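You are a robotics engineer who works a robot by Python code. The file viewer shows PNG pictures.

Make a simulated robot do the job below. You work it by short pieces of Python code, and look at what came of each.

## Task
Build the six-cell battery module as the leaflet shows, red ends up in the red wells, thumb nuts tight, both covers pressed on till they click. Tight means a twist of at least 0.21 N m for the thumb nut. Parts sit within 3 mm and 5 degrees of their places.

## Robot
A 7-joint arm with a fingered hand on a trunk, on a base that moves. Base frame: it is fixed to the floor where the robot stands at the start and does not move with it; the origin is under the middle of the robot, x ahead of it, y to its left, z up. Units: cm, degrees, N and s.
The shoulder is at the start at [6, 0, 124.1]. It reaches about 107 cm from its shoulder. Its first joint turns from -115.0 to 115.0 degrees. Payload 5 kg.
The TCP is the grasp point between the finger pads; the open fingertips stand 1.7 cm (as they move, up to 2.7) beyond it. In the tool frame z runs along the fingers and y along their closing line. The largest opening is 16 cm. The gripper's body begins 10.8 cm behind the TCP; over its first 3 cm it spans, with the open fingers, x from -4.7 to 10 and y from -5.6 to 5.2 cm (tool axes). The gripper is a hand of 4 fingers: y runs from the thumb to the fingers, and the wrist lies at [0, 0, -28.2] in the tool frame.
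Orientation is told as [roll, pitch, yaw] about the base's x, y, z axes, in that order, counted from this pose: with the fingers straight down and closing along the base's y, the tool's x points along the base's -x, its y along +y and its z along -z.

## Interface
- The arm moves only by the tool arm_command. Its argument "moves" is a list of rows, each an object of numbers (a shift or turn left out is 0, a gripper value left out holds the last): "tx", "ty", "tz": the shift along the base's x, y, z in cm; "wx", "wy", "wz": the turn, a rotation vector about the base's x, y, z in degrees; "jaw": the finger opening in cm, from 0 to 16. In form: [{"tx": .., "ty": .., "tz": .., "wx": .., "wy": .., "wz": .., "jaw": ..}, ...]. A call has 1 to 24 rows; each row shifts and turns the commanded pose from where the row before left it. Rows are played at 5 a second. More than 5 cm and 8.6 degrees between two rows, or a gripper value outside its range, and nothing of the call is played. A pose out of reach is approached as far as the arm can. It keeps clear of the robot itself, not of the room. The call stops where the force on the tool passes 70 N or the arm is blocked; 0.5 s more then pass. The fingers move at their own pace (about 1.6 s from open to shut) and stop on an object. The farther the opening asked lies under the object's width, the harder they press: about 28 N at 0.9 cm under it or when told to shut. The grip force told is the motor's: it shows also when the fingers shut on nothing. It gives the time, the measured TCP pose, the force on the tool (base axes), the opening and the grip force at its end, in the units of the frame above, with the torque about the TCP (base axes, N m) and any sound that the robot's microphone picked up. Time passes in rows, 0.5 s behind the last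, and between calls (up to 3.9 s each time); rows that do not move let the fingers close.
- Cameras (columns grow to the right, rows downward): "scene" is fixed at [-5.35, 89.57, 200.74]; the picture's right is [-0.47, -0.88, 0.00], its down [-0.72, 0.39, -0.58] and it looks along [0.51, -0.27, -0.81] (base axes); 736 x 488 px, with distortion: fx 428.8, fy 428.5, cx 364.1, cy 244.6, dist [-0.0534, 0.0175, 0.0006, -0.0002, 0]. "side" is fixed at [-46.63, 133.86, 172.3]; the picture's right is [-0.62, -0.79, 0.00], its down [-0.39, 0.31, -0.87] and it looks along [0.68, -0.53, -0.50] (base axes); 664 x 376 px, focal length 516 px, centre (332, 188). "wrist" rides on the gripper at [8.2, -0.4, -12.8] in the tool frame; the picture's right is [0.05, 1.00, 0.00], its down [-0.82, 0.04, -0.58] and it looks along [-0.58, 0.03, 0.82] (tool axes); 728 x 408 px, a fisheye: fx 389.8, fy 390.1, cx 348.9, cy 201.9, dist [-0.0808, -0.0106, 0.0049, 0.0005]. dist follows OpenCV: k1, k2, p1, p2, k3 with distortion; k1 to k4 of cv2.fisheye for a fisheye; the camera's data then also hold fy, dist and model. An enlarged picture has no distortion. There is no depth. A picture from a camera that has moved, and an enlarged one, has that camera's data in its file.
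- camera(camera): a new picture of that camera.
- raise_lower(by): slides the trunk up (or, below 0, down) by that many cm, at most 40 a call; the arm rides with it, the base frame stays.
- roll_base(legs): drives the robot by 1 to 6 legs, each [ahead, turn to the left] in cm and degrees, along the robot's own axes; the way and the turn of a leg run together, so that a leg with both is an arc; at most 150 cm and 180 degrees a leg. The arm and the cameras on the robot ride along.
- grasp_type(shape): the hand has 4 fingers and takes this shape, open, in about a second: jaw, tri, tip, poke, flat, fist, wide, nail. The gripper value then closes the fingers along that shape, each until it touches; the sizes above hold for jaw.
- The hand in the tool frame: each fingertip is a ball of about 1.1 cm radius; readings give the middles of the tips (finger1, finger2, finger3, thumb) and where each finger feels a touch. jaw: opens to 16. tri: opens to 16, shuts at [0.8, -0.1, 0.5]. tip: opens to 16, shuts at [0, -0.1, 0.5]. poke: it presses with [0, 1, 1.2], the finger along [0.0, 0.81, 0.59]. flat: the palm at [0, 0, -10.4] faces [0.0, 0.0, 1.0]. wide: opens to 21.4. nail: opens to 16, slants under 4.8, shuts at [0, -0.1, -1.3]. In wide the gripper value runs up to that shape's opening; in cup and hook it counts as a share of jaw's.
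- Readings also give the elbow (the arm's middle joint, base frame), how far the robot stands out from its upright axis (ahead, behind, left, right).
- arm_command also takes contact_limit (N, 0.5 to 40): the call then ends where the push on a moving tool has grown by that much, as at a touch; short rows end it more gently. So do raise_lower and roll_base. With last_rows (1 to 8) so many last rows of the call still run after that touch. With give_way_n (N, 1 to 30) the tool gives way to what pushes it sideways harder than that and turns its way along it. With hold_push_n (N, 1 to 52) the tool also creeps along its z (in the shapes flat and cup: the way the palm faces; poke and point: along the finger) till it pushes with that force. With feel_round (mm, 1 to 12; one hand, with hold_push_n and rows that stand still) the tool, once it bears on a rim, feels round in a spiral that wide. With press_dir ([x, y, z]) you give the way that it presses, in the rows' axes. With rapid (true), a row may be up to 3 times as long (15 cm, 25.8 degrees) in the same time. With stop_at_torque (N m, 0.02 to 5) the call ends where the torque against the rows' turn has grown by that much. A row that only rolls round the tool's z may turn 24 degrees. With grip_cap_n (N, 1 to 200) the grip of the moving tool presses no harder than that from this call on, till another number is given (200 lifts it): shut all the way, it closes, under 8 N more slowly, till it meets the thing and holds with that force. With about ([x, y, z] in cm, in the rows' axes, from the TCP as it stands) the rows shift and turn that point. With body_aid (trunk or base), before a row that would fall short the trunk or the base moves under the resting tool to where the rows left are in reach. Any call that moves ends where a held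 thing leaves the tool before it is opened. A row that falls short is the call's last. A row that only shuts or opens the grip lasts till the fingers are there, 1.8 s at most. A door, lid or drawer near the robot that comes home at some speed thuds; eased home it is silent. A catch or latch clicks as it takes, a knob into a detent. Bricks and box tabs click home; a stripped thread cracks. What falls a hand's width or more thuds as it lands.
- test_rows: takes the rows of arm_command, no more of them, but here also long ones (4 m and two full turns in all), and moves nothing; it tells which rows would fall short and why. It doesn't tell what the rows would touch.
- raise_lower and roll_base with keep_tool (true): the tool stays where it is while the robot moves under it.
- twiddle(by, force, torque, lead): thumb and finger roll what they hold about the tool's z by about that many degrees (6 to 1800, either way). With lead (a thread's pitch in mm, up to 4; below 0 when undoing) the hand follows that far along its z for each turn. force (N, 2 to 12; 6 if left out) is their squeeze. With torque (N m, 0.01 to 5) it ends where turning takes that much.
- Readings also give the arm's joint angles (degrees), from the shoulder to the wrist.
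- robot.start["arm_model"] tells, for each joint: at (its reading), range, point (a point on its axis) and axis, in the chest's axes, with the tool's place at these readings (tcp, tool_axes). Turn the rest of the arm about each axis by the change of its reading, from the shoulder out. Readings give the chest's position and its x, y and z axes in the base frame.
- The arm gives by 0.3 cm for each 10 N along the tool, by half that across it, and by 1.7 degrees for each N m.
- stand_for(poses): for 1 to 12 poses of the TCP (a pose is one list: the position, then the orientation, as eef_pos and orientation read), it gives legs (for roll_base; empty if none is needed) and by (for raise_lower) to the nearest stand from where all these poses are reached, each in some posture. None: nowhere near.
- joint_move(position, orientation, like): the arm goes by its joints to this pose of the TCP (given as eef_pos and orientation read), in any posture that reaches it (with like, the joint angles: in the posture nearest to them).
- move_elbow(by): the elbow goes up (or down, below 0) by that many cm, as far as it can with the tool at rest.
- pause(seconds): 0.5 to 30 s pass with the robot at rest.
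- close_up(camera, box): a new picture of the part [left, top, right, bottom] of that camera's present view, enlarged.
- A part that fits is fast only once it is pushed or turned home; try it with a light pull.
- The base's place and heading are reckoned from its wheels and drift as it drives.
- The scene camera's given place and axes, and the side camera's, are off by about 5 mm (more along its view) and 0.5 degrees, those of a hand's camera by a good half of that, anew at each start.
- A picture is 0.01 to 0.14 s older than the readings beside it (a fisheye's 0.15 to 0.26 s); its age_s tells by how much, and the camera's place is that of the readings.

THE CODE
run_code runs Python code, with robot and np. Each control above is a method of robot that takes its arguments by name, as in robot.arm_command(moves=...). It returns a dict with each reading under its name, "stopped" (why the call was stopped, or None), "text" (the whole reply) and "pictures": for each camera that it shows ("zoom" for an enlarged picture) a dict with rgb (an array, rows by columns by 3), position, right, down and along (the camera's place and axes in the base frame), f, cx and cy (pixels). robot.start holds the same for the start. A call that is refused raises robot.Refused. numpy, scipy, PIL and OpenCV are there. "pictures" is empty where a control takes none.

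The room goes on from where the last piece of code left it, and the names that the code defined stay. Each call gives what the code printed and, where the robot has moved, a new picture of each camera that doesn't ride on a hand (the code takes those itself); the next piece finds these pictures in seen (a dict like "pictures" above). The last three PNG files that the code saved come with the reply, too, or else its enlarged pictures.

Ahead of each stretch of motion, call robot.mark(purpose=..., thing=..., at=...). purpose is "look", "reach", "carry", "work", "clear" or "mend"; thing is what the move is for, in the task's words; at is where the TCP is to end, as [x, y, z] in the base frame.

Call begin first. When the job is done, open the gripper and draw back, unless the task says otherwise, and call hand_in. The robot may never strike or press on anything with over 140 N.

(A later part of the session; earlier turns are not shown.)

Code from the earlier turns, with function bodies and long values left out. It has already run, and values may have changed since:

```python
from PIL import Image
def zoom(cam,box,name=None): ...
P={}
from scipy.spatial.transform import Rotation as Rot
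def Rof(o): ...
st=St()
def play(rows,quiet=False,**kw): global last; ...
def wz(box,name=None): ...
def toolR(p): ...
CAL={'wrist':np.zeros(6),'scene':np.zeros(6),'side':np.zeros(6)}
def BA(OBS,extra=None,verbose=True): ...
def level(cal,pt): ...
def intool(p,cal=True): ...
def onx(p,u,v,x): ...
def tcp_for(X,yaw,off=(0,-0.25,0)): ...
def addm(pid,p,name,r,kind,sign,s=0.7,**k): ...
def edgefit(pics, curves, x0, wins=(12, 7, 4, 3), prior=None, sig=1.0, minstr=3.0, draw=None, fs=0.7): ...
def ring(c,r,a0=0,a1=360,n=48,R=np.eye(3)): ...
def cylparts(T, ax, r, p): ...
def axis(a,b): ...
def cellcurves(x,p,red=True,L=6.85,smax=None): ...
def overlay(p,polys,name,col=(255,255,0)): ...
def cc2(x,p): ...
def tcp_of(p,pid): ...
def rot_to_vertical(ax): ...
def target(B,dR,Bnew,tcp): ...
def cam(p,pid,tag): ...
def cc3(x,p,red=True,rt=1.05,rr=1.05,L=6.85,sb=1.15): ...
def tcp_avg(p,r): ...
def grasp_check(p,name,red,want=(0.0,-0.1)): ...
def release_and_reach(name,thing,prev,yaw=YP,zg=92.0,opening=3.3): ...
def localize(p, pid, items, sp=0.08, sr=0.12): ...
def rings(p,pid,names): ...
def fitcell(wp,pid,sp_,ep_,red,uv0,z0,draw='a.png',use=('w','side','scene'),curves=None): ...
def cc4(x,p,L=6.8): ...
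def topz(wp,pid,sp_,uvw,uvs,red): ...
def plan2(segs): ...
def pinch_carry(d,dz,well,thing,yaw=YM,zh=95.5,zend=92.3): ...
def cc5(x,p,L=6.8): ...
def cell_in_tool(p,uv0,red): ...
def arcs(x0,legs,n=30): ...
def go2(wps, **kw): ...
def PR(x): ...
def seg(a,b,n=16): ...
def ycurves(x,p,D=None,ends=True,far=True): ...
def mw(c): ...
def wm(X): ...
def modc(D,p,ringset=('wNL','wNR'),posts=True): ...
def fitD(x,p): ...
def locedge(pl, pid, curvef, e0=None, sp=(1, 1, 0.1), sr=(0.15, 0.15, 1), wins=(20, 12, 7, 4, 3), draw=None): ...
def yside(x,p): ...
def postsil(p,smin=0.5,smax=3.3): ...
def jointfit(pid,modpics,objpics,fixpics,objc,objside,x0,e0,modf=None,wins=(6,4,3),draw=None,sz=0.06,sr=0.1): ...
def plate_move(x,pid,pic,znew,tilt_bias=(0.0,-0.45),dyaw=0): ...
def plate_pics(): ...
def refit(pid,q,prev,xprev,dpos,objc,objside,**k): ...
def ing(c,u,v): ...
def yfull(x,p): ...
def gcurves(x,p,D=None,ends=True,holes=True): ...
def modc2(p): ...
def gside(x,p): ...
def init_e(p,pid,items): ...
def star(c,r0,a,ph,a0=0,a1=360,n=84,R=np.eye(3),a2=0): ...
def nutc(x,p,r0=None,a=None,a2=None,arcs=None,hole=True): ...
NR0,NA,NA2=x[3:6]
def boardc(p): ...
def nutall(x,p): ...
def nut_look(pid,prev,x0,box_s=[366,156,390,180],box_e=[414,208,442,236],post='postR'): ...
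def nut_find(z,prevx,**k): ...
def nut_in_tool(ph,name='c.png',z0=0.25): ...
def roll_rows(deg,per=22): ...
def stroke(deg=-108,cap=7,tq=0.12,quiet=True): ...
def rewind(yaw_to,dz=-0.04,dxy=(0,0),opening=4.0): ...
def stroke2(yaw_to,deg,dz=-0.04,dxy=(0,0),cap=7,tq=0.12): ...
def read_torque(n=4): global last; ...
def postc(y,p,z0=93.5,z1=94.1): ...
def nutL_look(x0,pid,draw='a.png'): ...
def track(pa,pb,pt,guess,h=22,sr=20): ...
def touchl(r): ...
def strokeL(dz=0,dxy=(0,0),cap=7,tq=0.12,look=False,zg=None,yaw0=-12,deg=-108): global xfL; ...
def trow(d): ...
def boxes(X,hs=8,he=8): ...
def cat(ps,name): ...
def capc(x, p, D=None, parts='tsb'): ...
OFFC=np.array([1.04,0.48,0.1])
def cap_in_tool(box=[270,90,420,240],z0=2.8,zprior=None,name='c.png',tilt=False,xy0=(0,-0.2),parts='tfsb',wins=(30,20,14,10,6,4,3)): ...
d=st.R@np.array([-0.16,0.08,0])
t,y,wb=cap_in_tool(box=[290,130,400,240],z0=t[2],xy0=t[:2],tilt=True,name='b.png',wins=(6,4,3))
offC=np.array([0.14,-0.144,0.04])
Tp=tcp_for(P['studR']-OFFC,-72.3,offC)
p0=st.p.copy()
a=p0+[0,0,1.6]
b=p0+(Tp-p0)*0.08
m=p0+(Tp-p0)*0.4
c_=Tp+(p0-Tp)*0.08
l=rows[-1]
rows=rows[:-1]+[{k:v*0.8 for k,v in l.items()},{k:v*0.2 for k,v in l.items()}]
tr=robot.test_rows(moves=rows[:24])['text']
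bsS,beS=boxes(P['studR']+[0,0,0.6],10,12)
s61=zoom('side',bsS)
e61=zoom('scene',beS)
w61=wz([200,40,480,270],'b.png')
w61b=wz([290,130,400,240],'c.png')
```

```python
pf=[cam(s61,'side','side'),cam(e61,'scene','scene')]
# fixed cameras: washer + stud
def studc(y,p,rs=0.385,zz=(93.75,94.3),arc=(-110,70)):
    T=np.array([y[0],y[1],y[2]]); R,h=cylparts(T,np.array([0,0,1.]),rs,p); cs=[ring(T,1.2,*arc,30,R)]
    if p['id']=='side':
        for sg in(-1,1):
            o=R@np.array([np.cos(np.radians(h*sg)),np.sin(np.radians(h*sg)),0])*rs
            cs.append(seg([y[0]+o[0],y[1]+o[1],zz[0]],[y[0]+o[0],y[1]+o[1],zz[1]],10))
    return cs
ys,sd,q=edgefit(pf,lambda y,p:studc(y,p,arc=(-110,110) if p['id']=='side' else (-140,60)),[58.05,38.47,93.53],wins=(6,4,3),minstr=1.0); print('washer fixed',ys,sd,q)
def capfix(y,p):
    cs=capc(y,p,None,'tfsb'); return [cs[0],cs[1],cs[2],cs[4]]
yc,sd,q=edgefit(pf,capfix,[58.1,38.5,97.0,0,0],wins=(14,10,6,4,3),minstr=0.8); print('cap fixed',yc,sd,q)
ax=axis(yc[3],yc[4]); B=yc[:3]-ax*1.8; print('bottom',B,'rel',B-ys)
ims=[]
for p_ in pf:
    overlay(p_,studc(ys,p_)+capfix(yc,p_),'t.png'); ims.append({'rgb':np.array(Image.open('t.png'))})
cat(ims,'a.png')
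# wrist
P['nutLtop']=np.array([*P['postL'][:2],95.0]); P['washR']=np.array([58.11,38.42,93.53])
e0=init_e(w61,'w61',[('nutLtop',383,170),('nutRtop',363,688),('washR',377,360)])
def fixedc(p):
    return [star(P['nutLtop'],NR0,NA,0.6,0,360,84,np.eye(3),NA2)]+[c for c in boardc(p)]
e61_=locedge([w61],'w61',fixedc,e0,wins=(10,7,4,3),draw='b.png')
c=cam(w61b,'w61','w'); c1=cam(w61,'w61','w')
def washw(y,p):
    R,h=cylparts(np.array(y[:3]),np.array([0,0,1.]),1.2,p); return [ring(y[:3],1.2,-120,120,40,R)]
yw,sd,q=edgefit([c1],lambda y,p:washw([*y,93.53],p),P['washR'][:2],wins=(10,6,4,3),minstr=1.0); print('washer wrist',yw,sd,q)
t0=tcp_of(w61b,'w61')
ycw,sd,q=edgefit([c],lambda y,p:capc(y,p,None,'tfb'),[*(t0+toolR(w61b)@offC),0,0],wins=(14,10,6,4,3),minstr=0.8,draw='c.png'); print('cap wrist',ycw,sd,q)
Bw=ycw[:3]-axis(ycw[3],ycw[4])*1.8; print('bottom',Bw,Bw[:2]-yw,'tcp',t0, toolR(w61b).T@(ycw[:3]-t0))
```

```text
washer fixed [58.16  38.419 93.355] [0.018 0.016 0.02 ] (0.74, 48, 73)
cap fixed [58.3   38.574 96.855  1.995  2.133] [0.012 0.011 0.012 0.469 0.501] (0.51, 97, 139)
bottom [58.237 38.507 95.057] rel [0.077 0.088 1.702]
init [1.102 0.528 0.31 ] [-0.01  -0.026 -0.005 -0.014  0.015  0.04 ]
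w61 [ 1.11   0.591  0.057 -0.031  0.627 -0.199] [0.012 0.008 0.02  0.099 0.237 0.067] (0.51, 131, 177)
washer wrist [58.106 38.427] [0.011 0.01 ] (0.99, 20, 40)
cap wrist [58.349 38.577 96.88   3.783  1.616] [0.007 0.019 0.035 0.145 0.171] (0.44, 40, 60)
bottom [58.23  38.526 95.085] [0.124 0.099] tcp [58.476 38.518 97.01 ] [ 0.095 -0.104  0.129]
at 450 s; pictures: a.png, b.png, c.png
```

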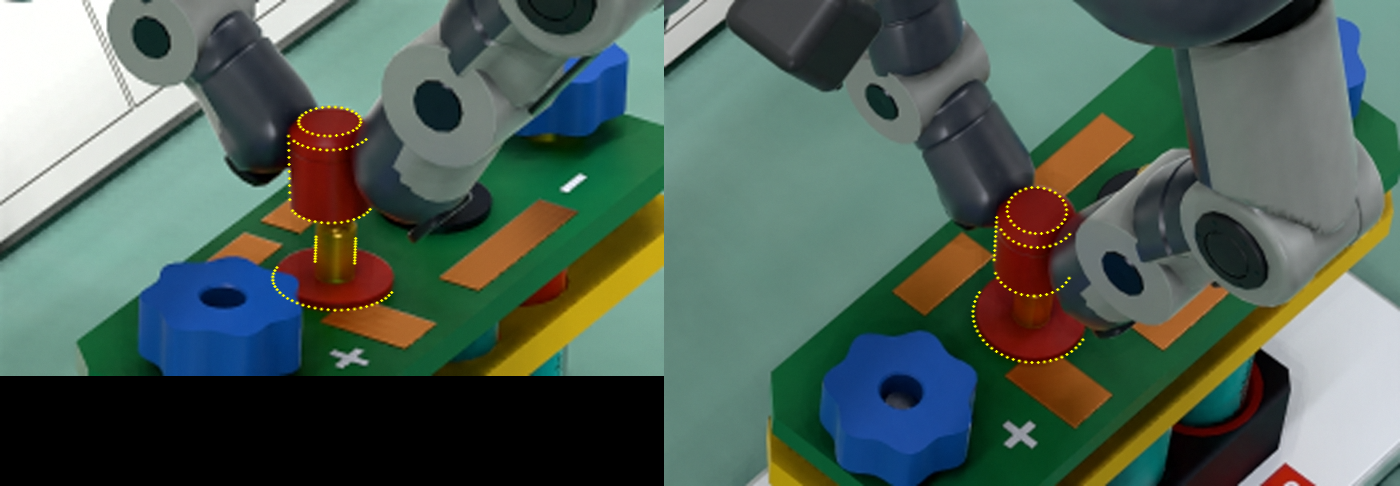

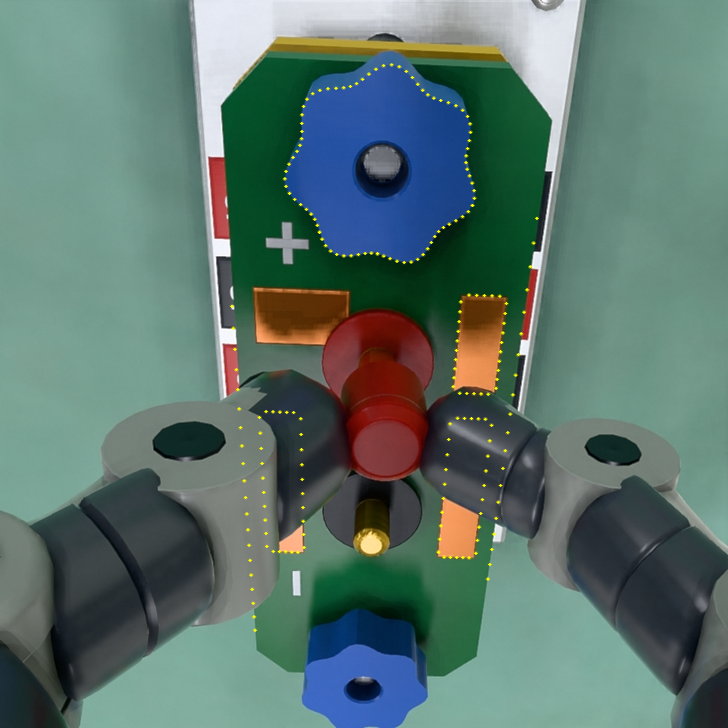

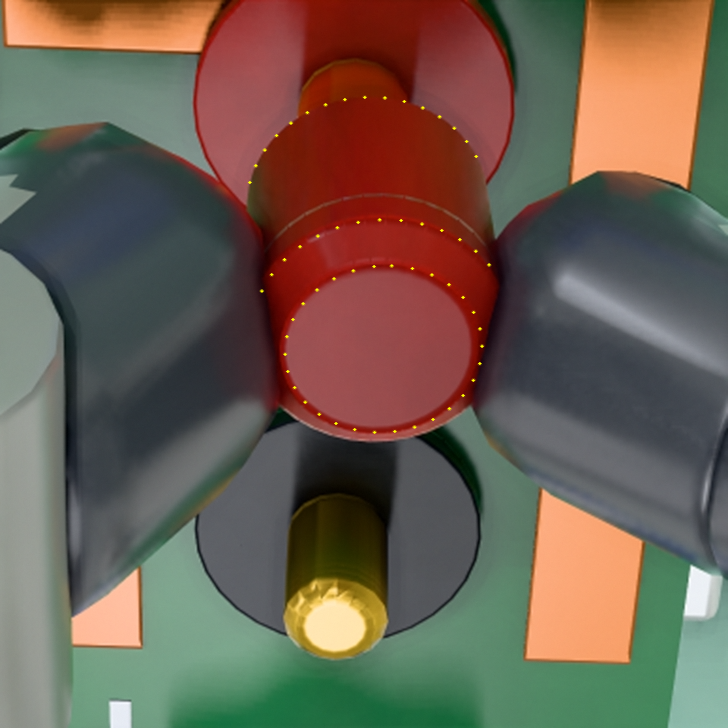

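```python
B0=np.array([58.235,38.515,95.07]); dR=Rot.from_rotvec(np.radians([1.5,-2.4,0])).as_matrix()
pn,Rn=target(B0,dR,[58.115,38.42,95.0],t0)
r=go2([(pn,Rn)],n=3)
def cap_look(pid,stud,prev,bs,be,name='a.png',nutph=0.6):
    s=zoom('side',bs); e=zoom('scene',be); pf=[cam(s,'side','side'),cam(e,'scene','scene')]
    yc,sd,q=edgefit(pf,capfix,prev,wins=(10,6,4,3),minstr=0.8,draw=name); B=yc[:3]-axis(yc[3],yc[4])*1.8
    print('cap fixed',yc,q,'bottom rel',B-stud)
    w=wz([200,40,480,270]); wb=wz([290,130,400,240])
    e=locedge([w],pid,fixedc,CAL[prevpid].copy(),wins=(14,10,7,4,3),draw='b.png'); c=cam(wb,pid,'w'); t0=tcp_of(wb,pid)
    ycw,sd,q=edgefit([c],lambda y,p:capc(y,p,None,'tfb'),[*(t0+toolR(wb)@offC),0,0],wins=(20,14,10,6,4,3),minstr=0.8,draw='c.png')
    Bw=ycw[:3]-axis(ycw[3],ycw[4])*1.8; print('cap wrist',ycw,q,'bottom rel',Bw-stud,'tcp',t0,'in tool',toolR(wb).T@(ycw[:3]-t0))
    return yc,ycw,t0
prevpid='w61'; offC=np.array([0.1,-0.1,0.12])
yc,ycw,t0=cap_look('w62',P['studR'],[58.12,38.43,96.8,0,0],bsS,beS)
```

```text
{'stopped': None, 'time_s': 451.0, 'eef_pos': [57.08, 37.65, 96.96], 'orientation': [3.0, 0.4, -72.5], 'contact_force': [0.2, 0.5, 0.3], 'moment': [0.01, 0.03, 0.0], 'finger_gap': 1.34, 'grip_force': 5.6, 'fingertips': [[2.98, 9.81, 0.3], [0.04, 1.64, 0.65], [-2.97, 9.8, 0.29], [0.05, -1.93, 0.37]], 'joint angles': [33.9, 20.6, -16.3, 135.1, 11.5, 27.1, -47.9]}
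  > touch: [-, [0.15, 0.75, 0.69], -, [0.16, -0.76, 0.43]]
  > joints allow a turn about the tool's z of: [320.0, -190.0]
  meas-cmd [ 0.032 -0.054 -0.128] [-0.207 -0.336 -0.219]
cap fixed [58.179 38.331 96.839 -0.607 -0.729] (0.52, 109, 140) bottom rel [ 0.088 -0.066  0.259]
w62 [ 1.223  0.414  0.161 -0.192  0.78  -0.243] [0.012 0.007 0.021 0.131 0.205 0.067] (0.47, 142, 172)
cap wrist [58.18  38.569 97.302  1.047  0.927] (0.81, 34, 60) bottom rel [0.037 0.12  0.723] tcp [58.435 38.298 97.03 ] in tool [ 0.337 -0.148 -0.277]
at 451 s; pictures: scene, side, a.png, b.png, c.png
```

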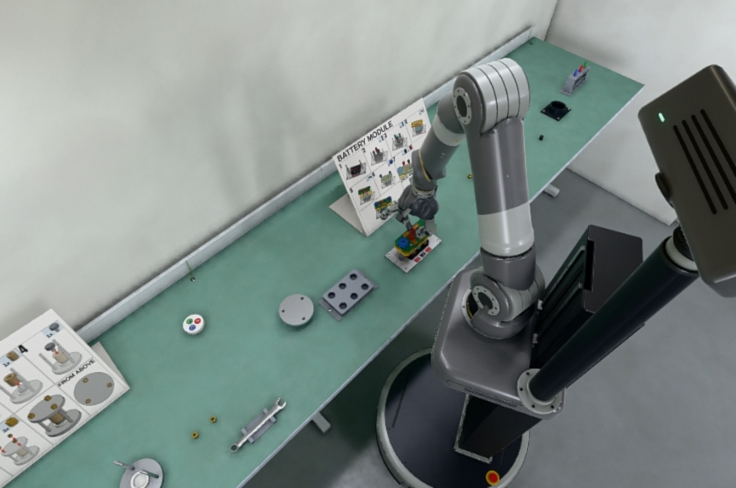

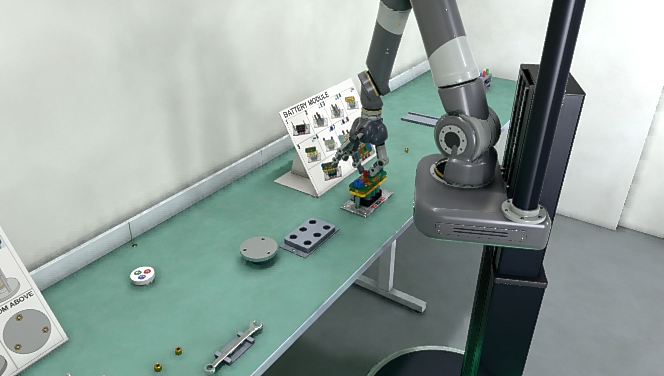

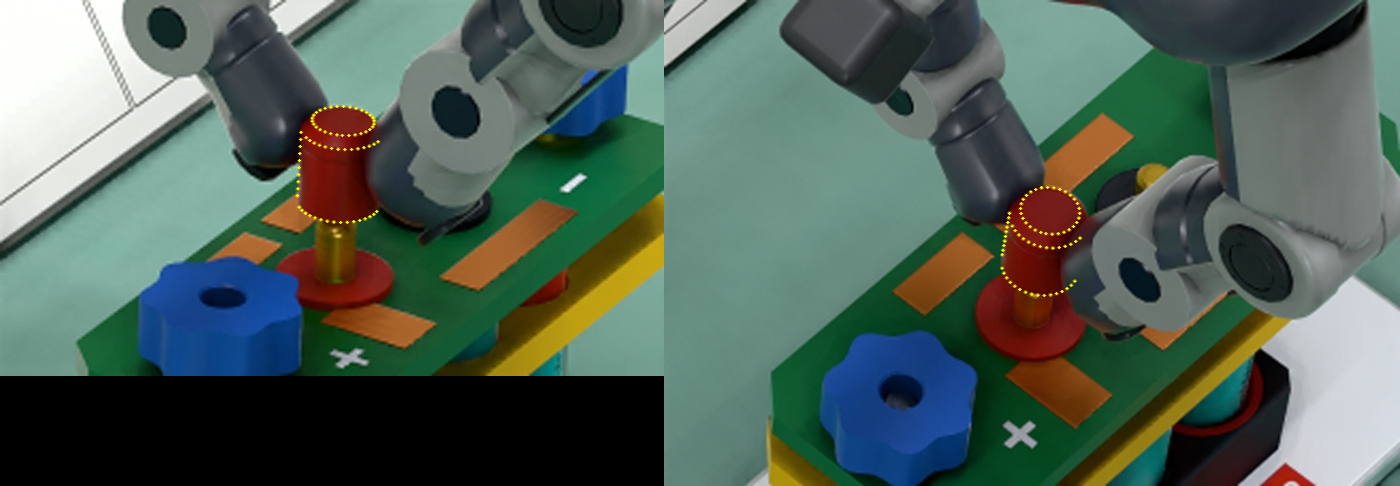

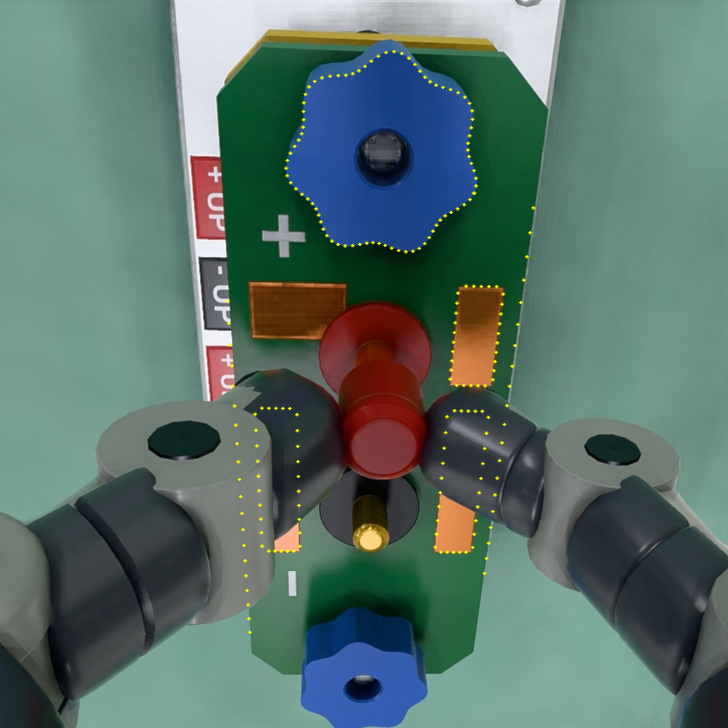

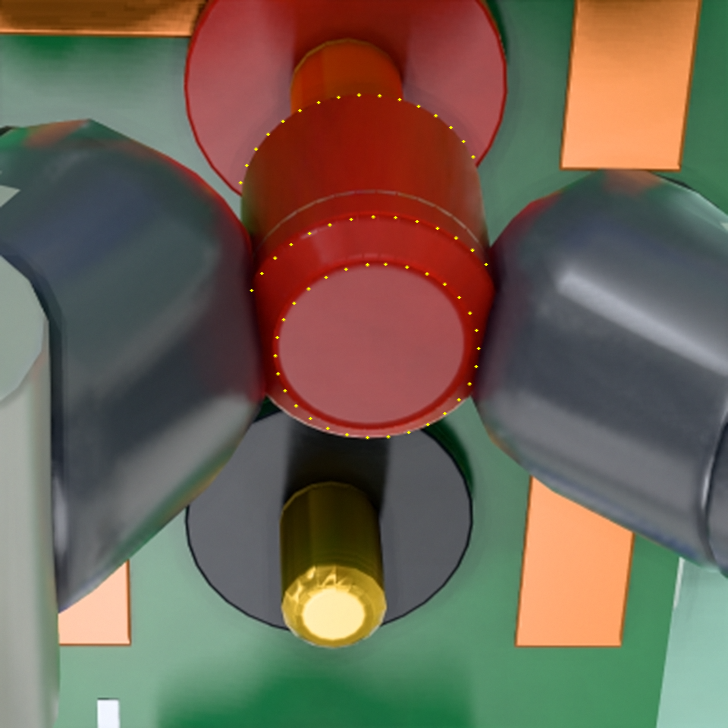

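```python
def capw(pid,stud,zt,name='c.png',box=[290,130,400,240]):
    wb=wz(box); c=cam(wb,pid,'w'); t0=tcp_of(wb,pid)
    X0=t0+toolR(wb)@offC; X0[2]=zt
    ycw,sd,q=edgefit([c],lambda y,p:capc(y,p,None,'tfb'),[*X0,0,0],wins=(10,6,4,3),minstr=0.8,draw=name,prior=lambda y:[(y[2]-zt)/0.005])
    Bw=ycw[:3]-axis(ycw[3],ycw[4])*1.8; print('cap wrist',ycw,q,'bottom rel',Bw-stud,'tcp',t0,'in tool',toolR(wb).T@(ycw[:3]-t0)); return ycw,t0,wb
ycw,t0,wb=capw('w62',P['studR'],96.85)
c=cam(wz([290,100,400,210]),'w62','w')
def studw(y,p,z=93.53): 
    R,h=cylparts(np.array([*y[:2],z]),np.array([0,0,1.]),1.2,p); return [ring([*y[:2],z],1.2,-110,110,40,R),ring([*y[:2],z],0.385,-70,70,14,R)]
yw,sd,q=edgefit([c],studw,P['studR'][:2],wins=(10,6,4,3),minstr=1.0,draw='b.png'); print('stud wrist',yw,sd,q)
```

```text
cap wrist [58.276 38.346 96.85   1.508  0.161] (0.49, 43, 61) bottom rel [ 0.119 -0.079  0.27 ] tcp [58.435 38.298 97.03 ] in tool [ 0.092 -0.147  0.174]
stud wrist [58.121 38.424] [0.004 0.003] (1.36, 18, 51)
at 451 s; pictures: c.png, b.png
```

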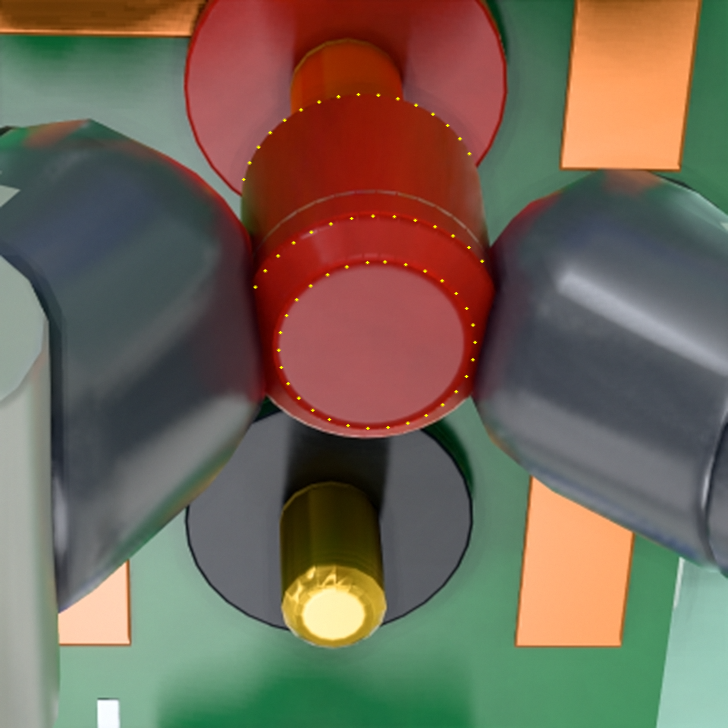

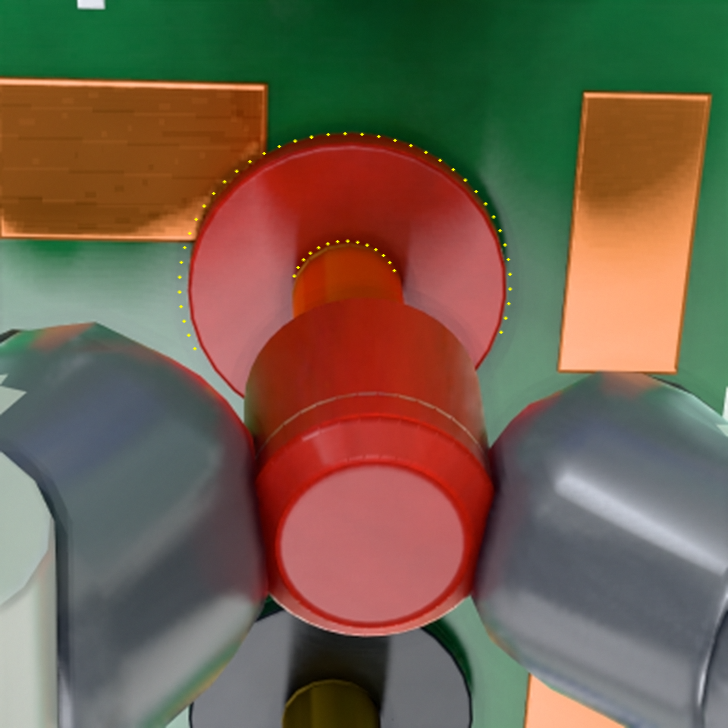

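```python
P['studR']=np.array([58.125,38.425,94.78])
r=play([dict(tx=-0.09,ty=0.07,tz=-0.06),dict(tz=-0.1)]+[dict(tz=-0.12)]*12,contact_limit=3)
def cap_fixed(prev,stud,bs,be,name='a.png'):
    s=zoom('side',bs); e=zoom('scene',be); pf=[cam(s,'side','side'),cam(e,'scene','scene')]
    yc,sd,q=edgefit(pf,capfix,prev,wins=(10,6,4,3),minstr=0.8,draw=name); B=yc[:3]-axis(yc[3],yc[4])*1.8
    print('cap fixed',yc,q,'bottom rel',B-stud,'bottom z',B[2]); cat([s,e],'b.png'); return yc
yc=cap_fixed([58.11,38.42,96.84-(96.96-r['eef_pos'][2]),0,0],P['studR'],bsS,beS)
wb=wz([290,120,400,230],'c.png')
```

```text
{'stopped': "stopped in row 14: the force on the tool changed by as much as was asked; the commanded pose now lies on the row's line, as far along as the tool got", 'time_s': 454.5, 'eef_pos': [57.0, 37.69, 95.45], 'orientation': [3.0, 0.4, -72.5], 'contact_force': [1.5, -2.0, 1.8], 'moment': [-0.01, -0.02, -0.01], 'finger_gap': 1.03, 'grip_force': 6.7, 'fingertips': [[3.07, 9.51, 0.44], [0.03, 1.33, 0.62], [-3.07, 9.46, 0.44], [0.05, -1.59, 0.38]], 'joint angles': [35.4, 22.8, -14.7, 135.3, 13.9, 24.5, -48.8]}
  > touch: [-, [0.13, 0.88, 0.51], -, [0.12, -0.87, 0.36]]
  > joints allow a turn about the tool's z of: [310.0, -190.0]
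  > stopped in row 14: the force on the tool changed by as much as was asked; the commanded pose now lies on the row's line, as far along as the tool got
  meas-cmd [ 0.042 -0.084 -0.038] [-0.207 -0.336 -0.219]
cap fixed [58.103 38.462 95.437 -1.514  0.363] (0.7, 89, 137) bottom rel [ 0.025  0.025 -1.142] bottom z 93.63797625276116
at 455 s; pictures: scene, side, a.png, b.png, c.png
```

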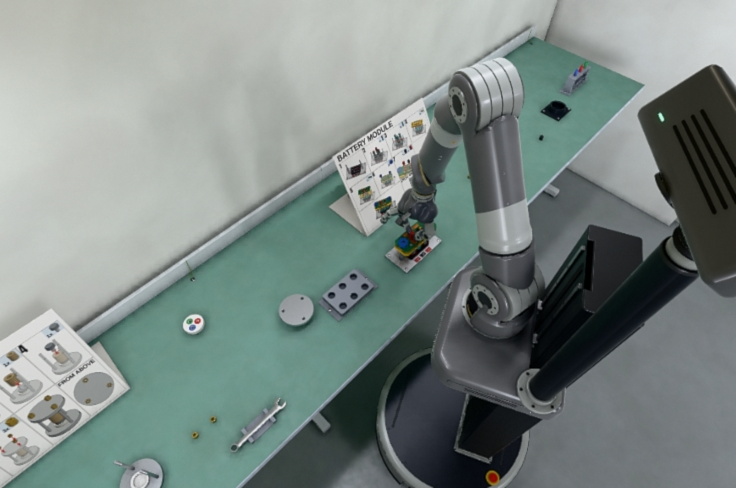

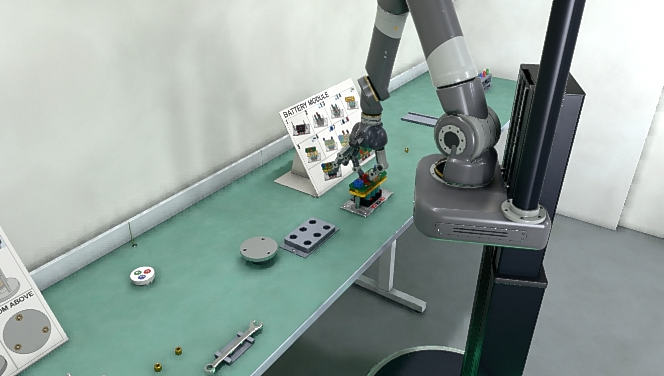

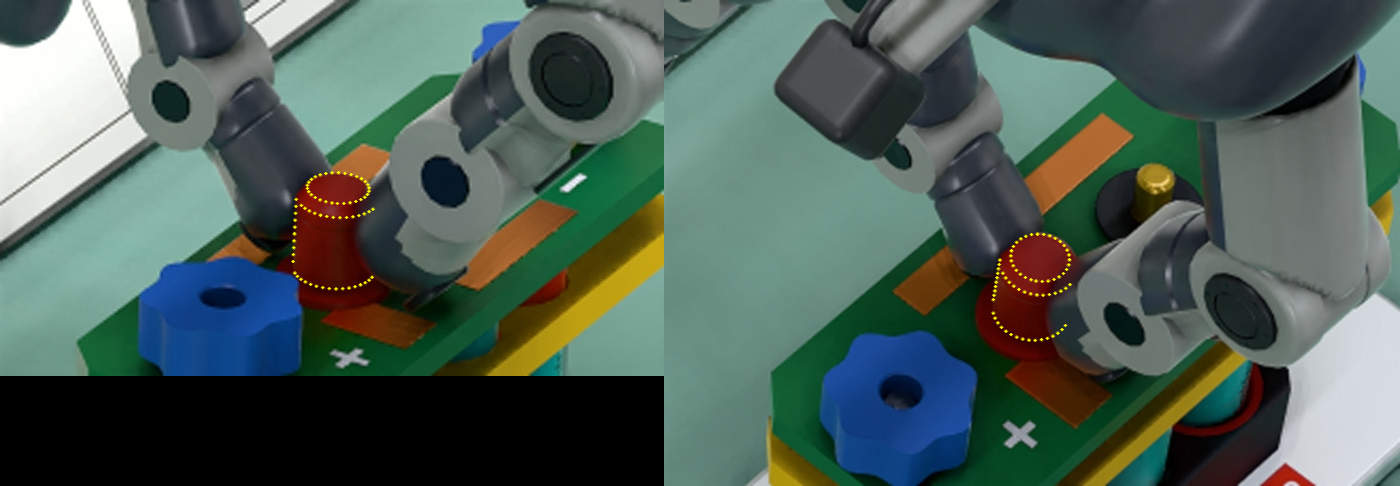

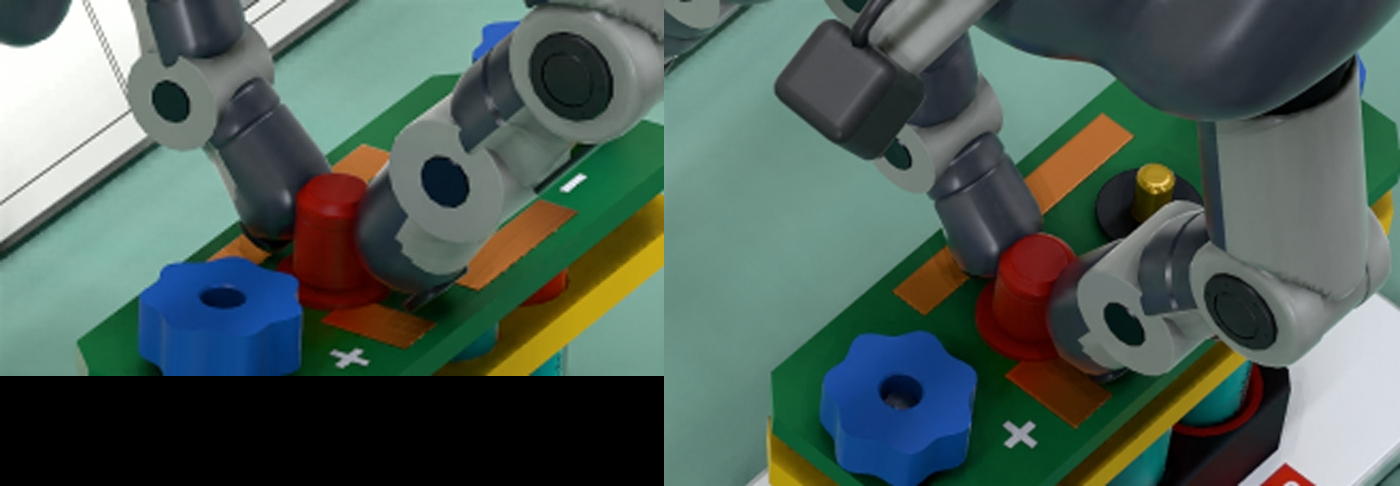

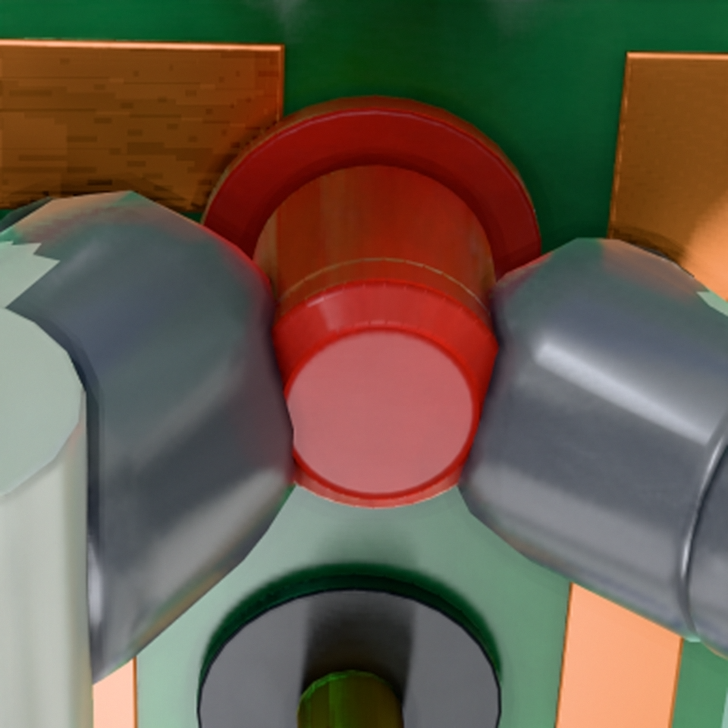

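```python
robot.mark(purpose='work',thing='red cover',at=[57.0,37.69,95.3])
r=play([dict(jaw=0.0),dict()]+[dict(tz=-0.07)]*10,grip_cap_n=22,contact_limit=16)
print(r['text'])
yc=cap_fixed([58.11,38.44,95.35,0,0],P['studR'],bsS,beS)
wb=wz([290,120,400,230],'c.png')
```

```text
{'stopped': "stopped in row 4: the force on the tool changed by as much as was asked; the commanded pose now lies on the row's line, as far along as the tool got", 'time_s': 455.9, 'eef_pos': [57.44, 36.97, 95.81], 'orientation': [3.4, -0.2, -72.8], 'contact_force': [2.0, -8.2, 2.3], 'moment': [0.0, -0.07, -0.01], 'finger_gap': 0.54, 'grip_force': 21.9, 'fingertips': [[2.97, 9.45, 0.55], [0.01, 0.61, 0.31], [-3.07, 9.46, 0.44], [-0.02, -0.84, 0.08]], 'joint angles': [35.6, 22.2, -15.3, 135.2, 13.5, 24.4, -48.9]}
  > joints allow a turn about the tool's z of: [310.0, -190.0]
  > stopped in row 4: the force on the tool changed by as much as was asked; the commanded pose now lies on the row's line, as far along as the tool got
  meas-cmd [ 0.44 -0.72  1.06] [-0.453 -0.561 -0.301]
time_s: 455.9
eef_pos: [57.44, 36.97, 95.81]
orientation: [3.4, -0.2, -72.8]
contact_force: [2.0, -8.2, 2.3]
moment: [0.0, -0.07, -0.01]
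finger_gap: 0.54
grip_force: 21.9
shape: tip
fingertips: [[2.97, 9.45, 0.55], [0.01, 0.61, 0.31], [-3.07, 9.46, 0.44], [-0.02, -0.84, 0.08]]
joint angles: [35.6, 22.2, -15.3, 135.2, 13.5, 24.4, -48.9]
elbow: [37.32, 42.45, 158.27]
joints allow a turn about the tool's z of: [310.0, -190.0]
trunk travel left (down, up): [-84.9, 14.1]
robot x, y, heading: [14.64, 37.57, 42.6]
stands out: [42.9, 30.2, 34.5, 37.4]
chest position: [14.6, 37.36, 124.09]
chest axes: [[0.7389, 0.6739, 0.0004], [-0.6739, 0.7389, 0.0007], [0.0002, -0.0008, 1.0]]
stopped in row 4: the force on the tool changed by as much as was asked; the commanded pose now lies on the row's line, as far along as the tool got
cap fixed [58.137 38.636 95.484  2.469  6.054] (0.62, 85, 136) bottom rel [-0.065  0.021 -1.084] bottom z 93.69611474315869
at 456 s; pictures: scene, side, a.png, b.png, c.png
```

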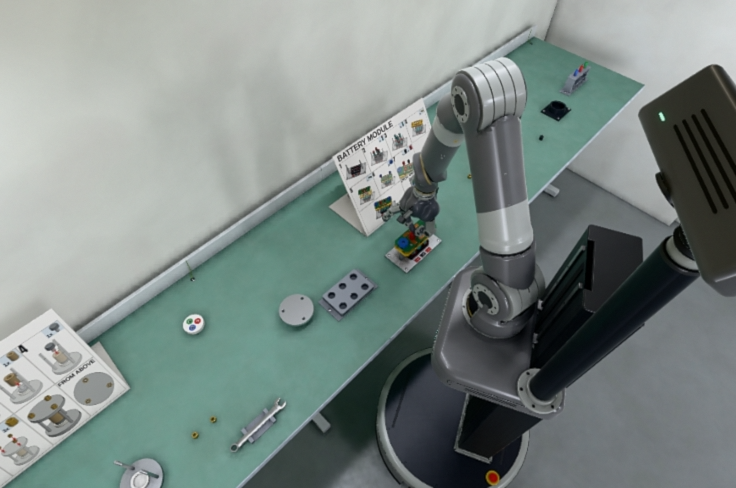

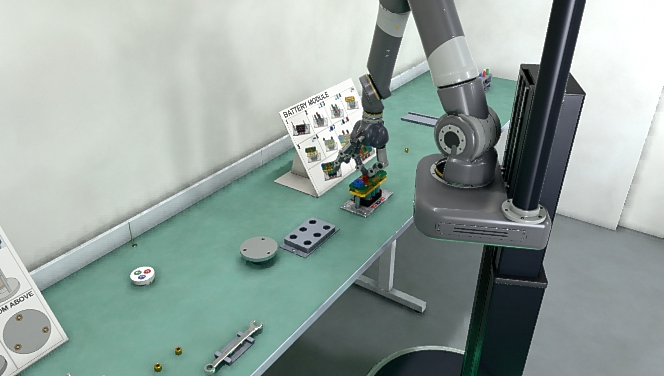

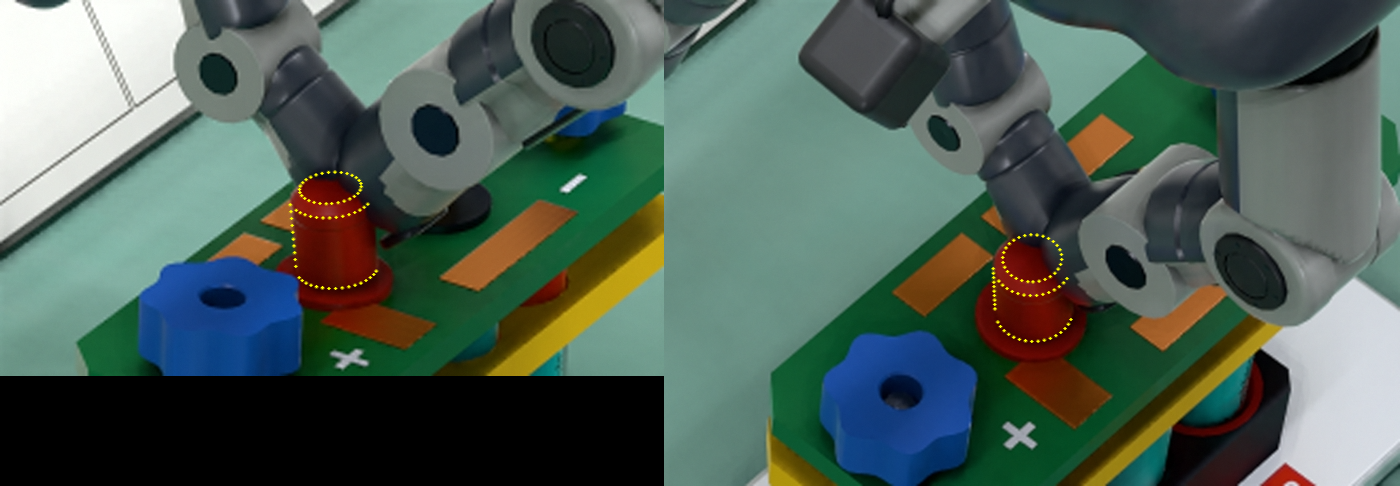

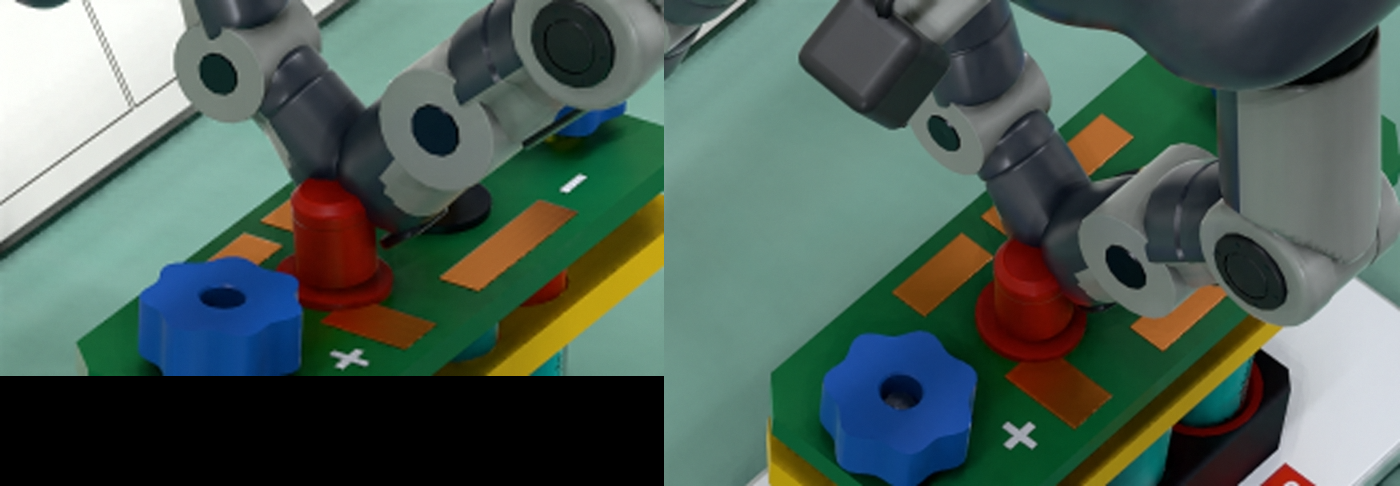

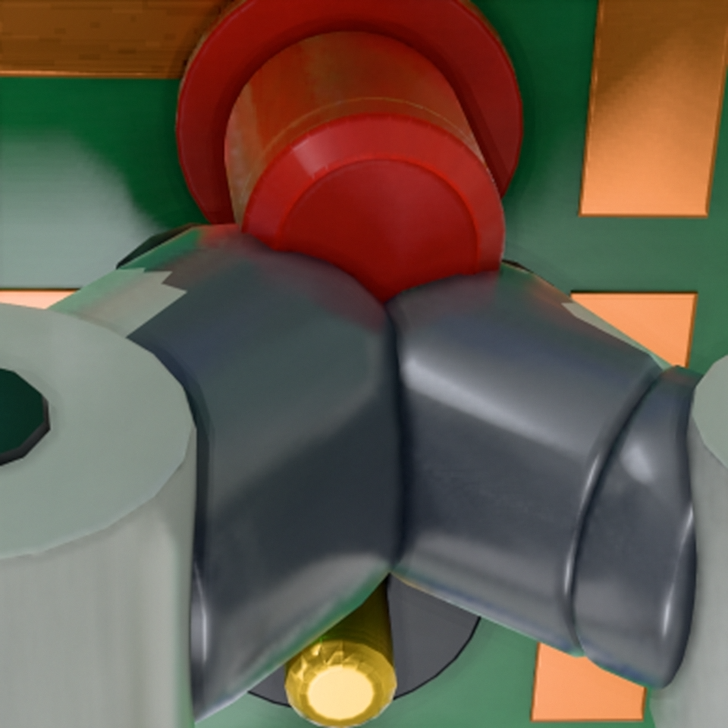

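```python
robot.mark(purpose='mend',thing='red cover',at=[56.9,37.79,97.1])
p0=st.p.copy(); st.jaw=0.0
r=play([dict(tx=0.08,ty=-0.28,tz=0.08),dict(tz=0.5),dict(tx=-0.1,ty=0.15,tz=0.55),dict(tx=-0.3,ty=0.55,tz=0.2),dict(tx=-0.17,ty=0.28,tz=0),dict(tx=-0.03,ty=0.06)])
yc=cap_fixed([58.11,38.44,95.45,0,0],P['studR'],bsS,beS)
wb=wz([290,100,400,210],'c.png')
```

```text
{'stopped': None, 'time_s': 457.6, 'eef_pos': [57.27, 37.08, 96.99], 'orientation': [3.7, -1.1, -73.0], 'contact_force': [10.9, -22.6, -6.8], 'moment': [-0.47, -0.15, -0.07], 'finger_gap': 0.0, 'grip_force': 22.3, 'fingertips': [[2.99, 10.23, 0.14], [-0.05, 0.73, 0.48], [-2.95, 9.76, 0.34], [0.02, -0.87, 0.2]], 'joint angles': [32.7, 20.2, -17.3, 136.1, 10.9, 25.0, -45.7]}
  > touch: [-, [0.44, 0.44, 1.48], -, [0.37, -0.53, 1.11]]
  > joints allow a turn about the tool's z of: [320.0, -190.0]
  meas-cmd [ 0.35 -0.65 -0.15] [-0.772 -0.551 -0.197]
cap fixed [57.98  38.588 95.619 -5.695  4.946] (0.49, 101, 140) bottom rel [ 0.033  0.008 -0.946] bottom z 93.8341108767012
at 458 s; pictures: scene, side, a.png, b.png, c.png
```

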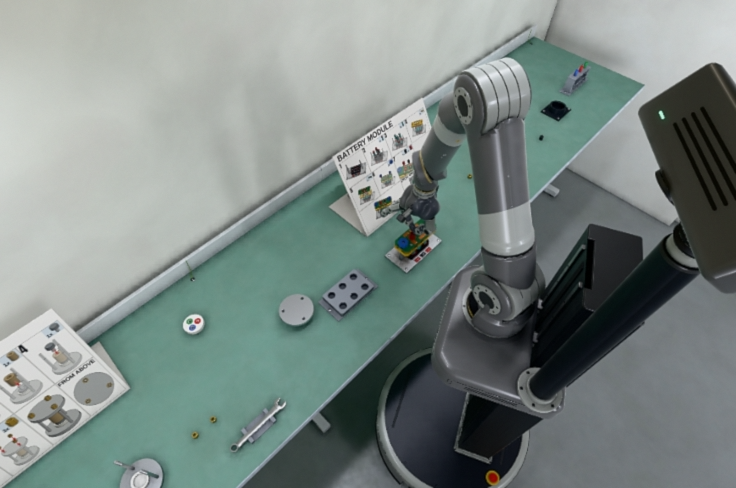

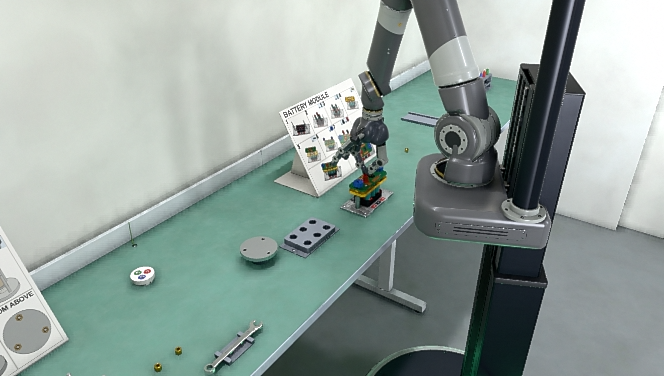

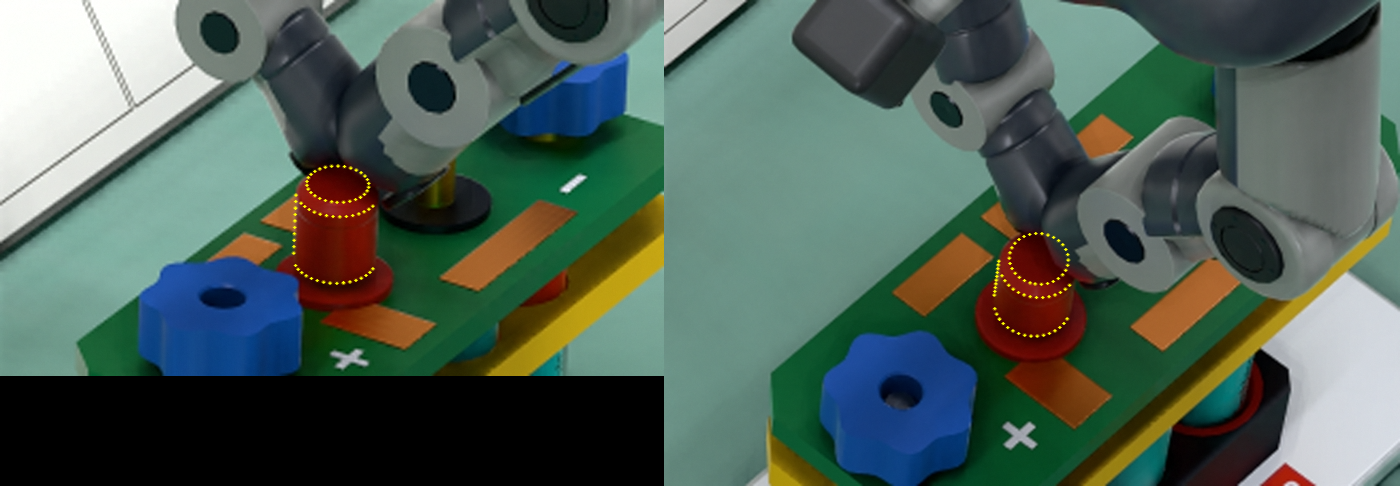

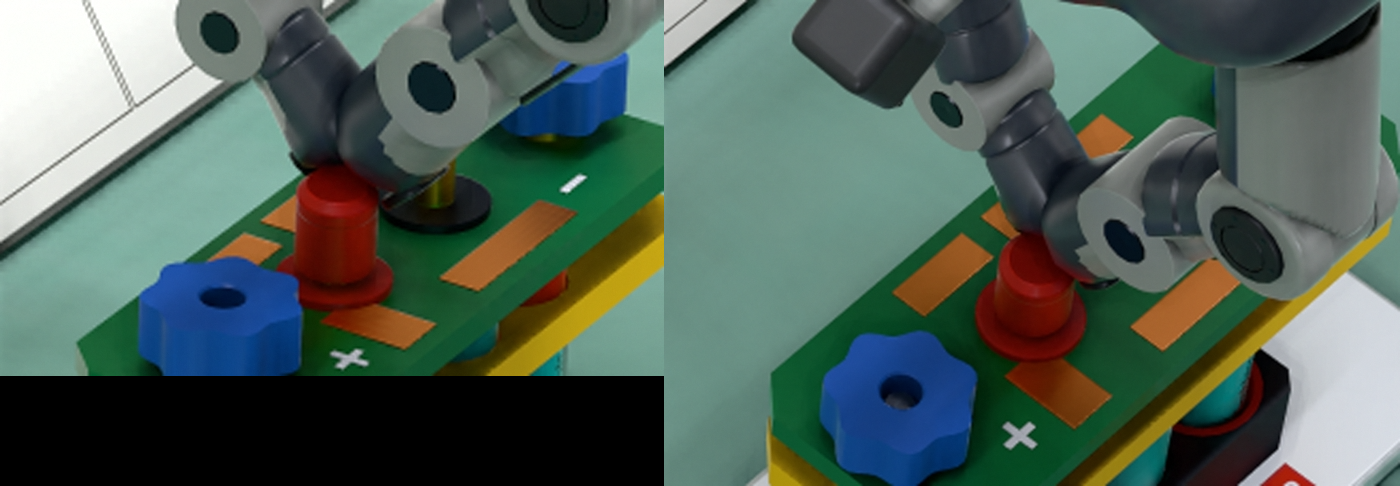

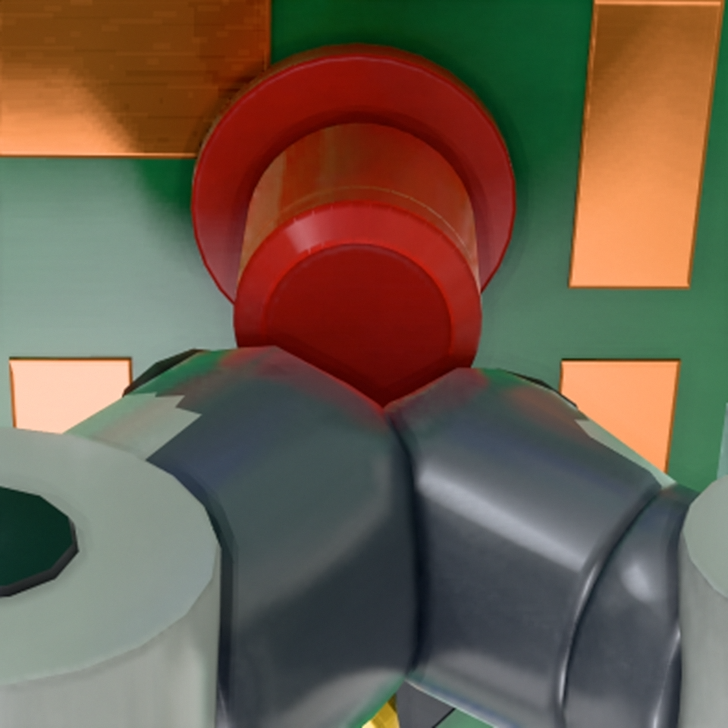

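```python
r=play([dict(tx=0.25,ty=-0.5,tz=-0.1),dict(tx=0.2,ty=-0.45,tz=-0.05),dict(tx=0.1,ty=-0.25,tz=0.2),dict(tz=0.5),dict(tz=0.1)])
yc=cap_fixed([58.11,38.44,95.45,0,0],P['studR'],bsS,beS)
wb=wz([290,100,400,210],'c.png')
```

```text
{'stopped': None, 'time_s': 459.1, 'eef_pos': [57.42, 36.66, 97.84], 'orientation': [3.4, 0.0, -72.7], 'contact_force': [-0.5, -0.2, 0.3], 'moment': [-0.01, 0.02, -0.01], 'finger_gap': 0.0, 'grip_force': 10.4, 'fingertips': [[3.0, 9.35, 0.55], [-0.02, 0.67, 0.48], [-2.98, 9.36, 0.52], [0.01, -0.94, 0.26]], 'joint angles': [34.6, 19.6, -17.0, 134.8, 10.2, 28.2, -48.3]}
  > joints allow a turn about the tool's z of: [320.0, -180.0]
  meas-cmd [-0.05  0.13  0.05] [0.191 0.059 0.1  ]
cap fixed [57.914 38.789 95.618 -9.285 12.012] (1.47, 41, 118) bottom rel [ 0.073 -0.006 -0.901] bottom z 93.8792332287248
at 459 s; pictures: scene, side, a.png, b.png, c.png
```

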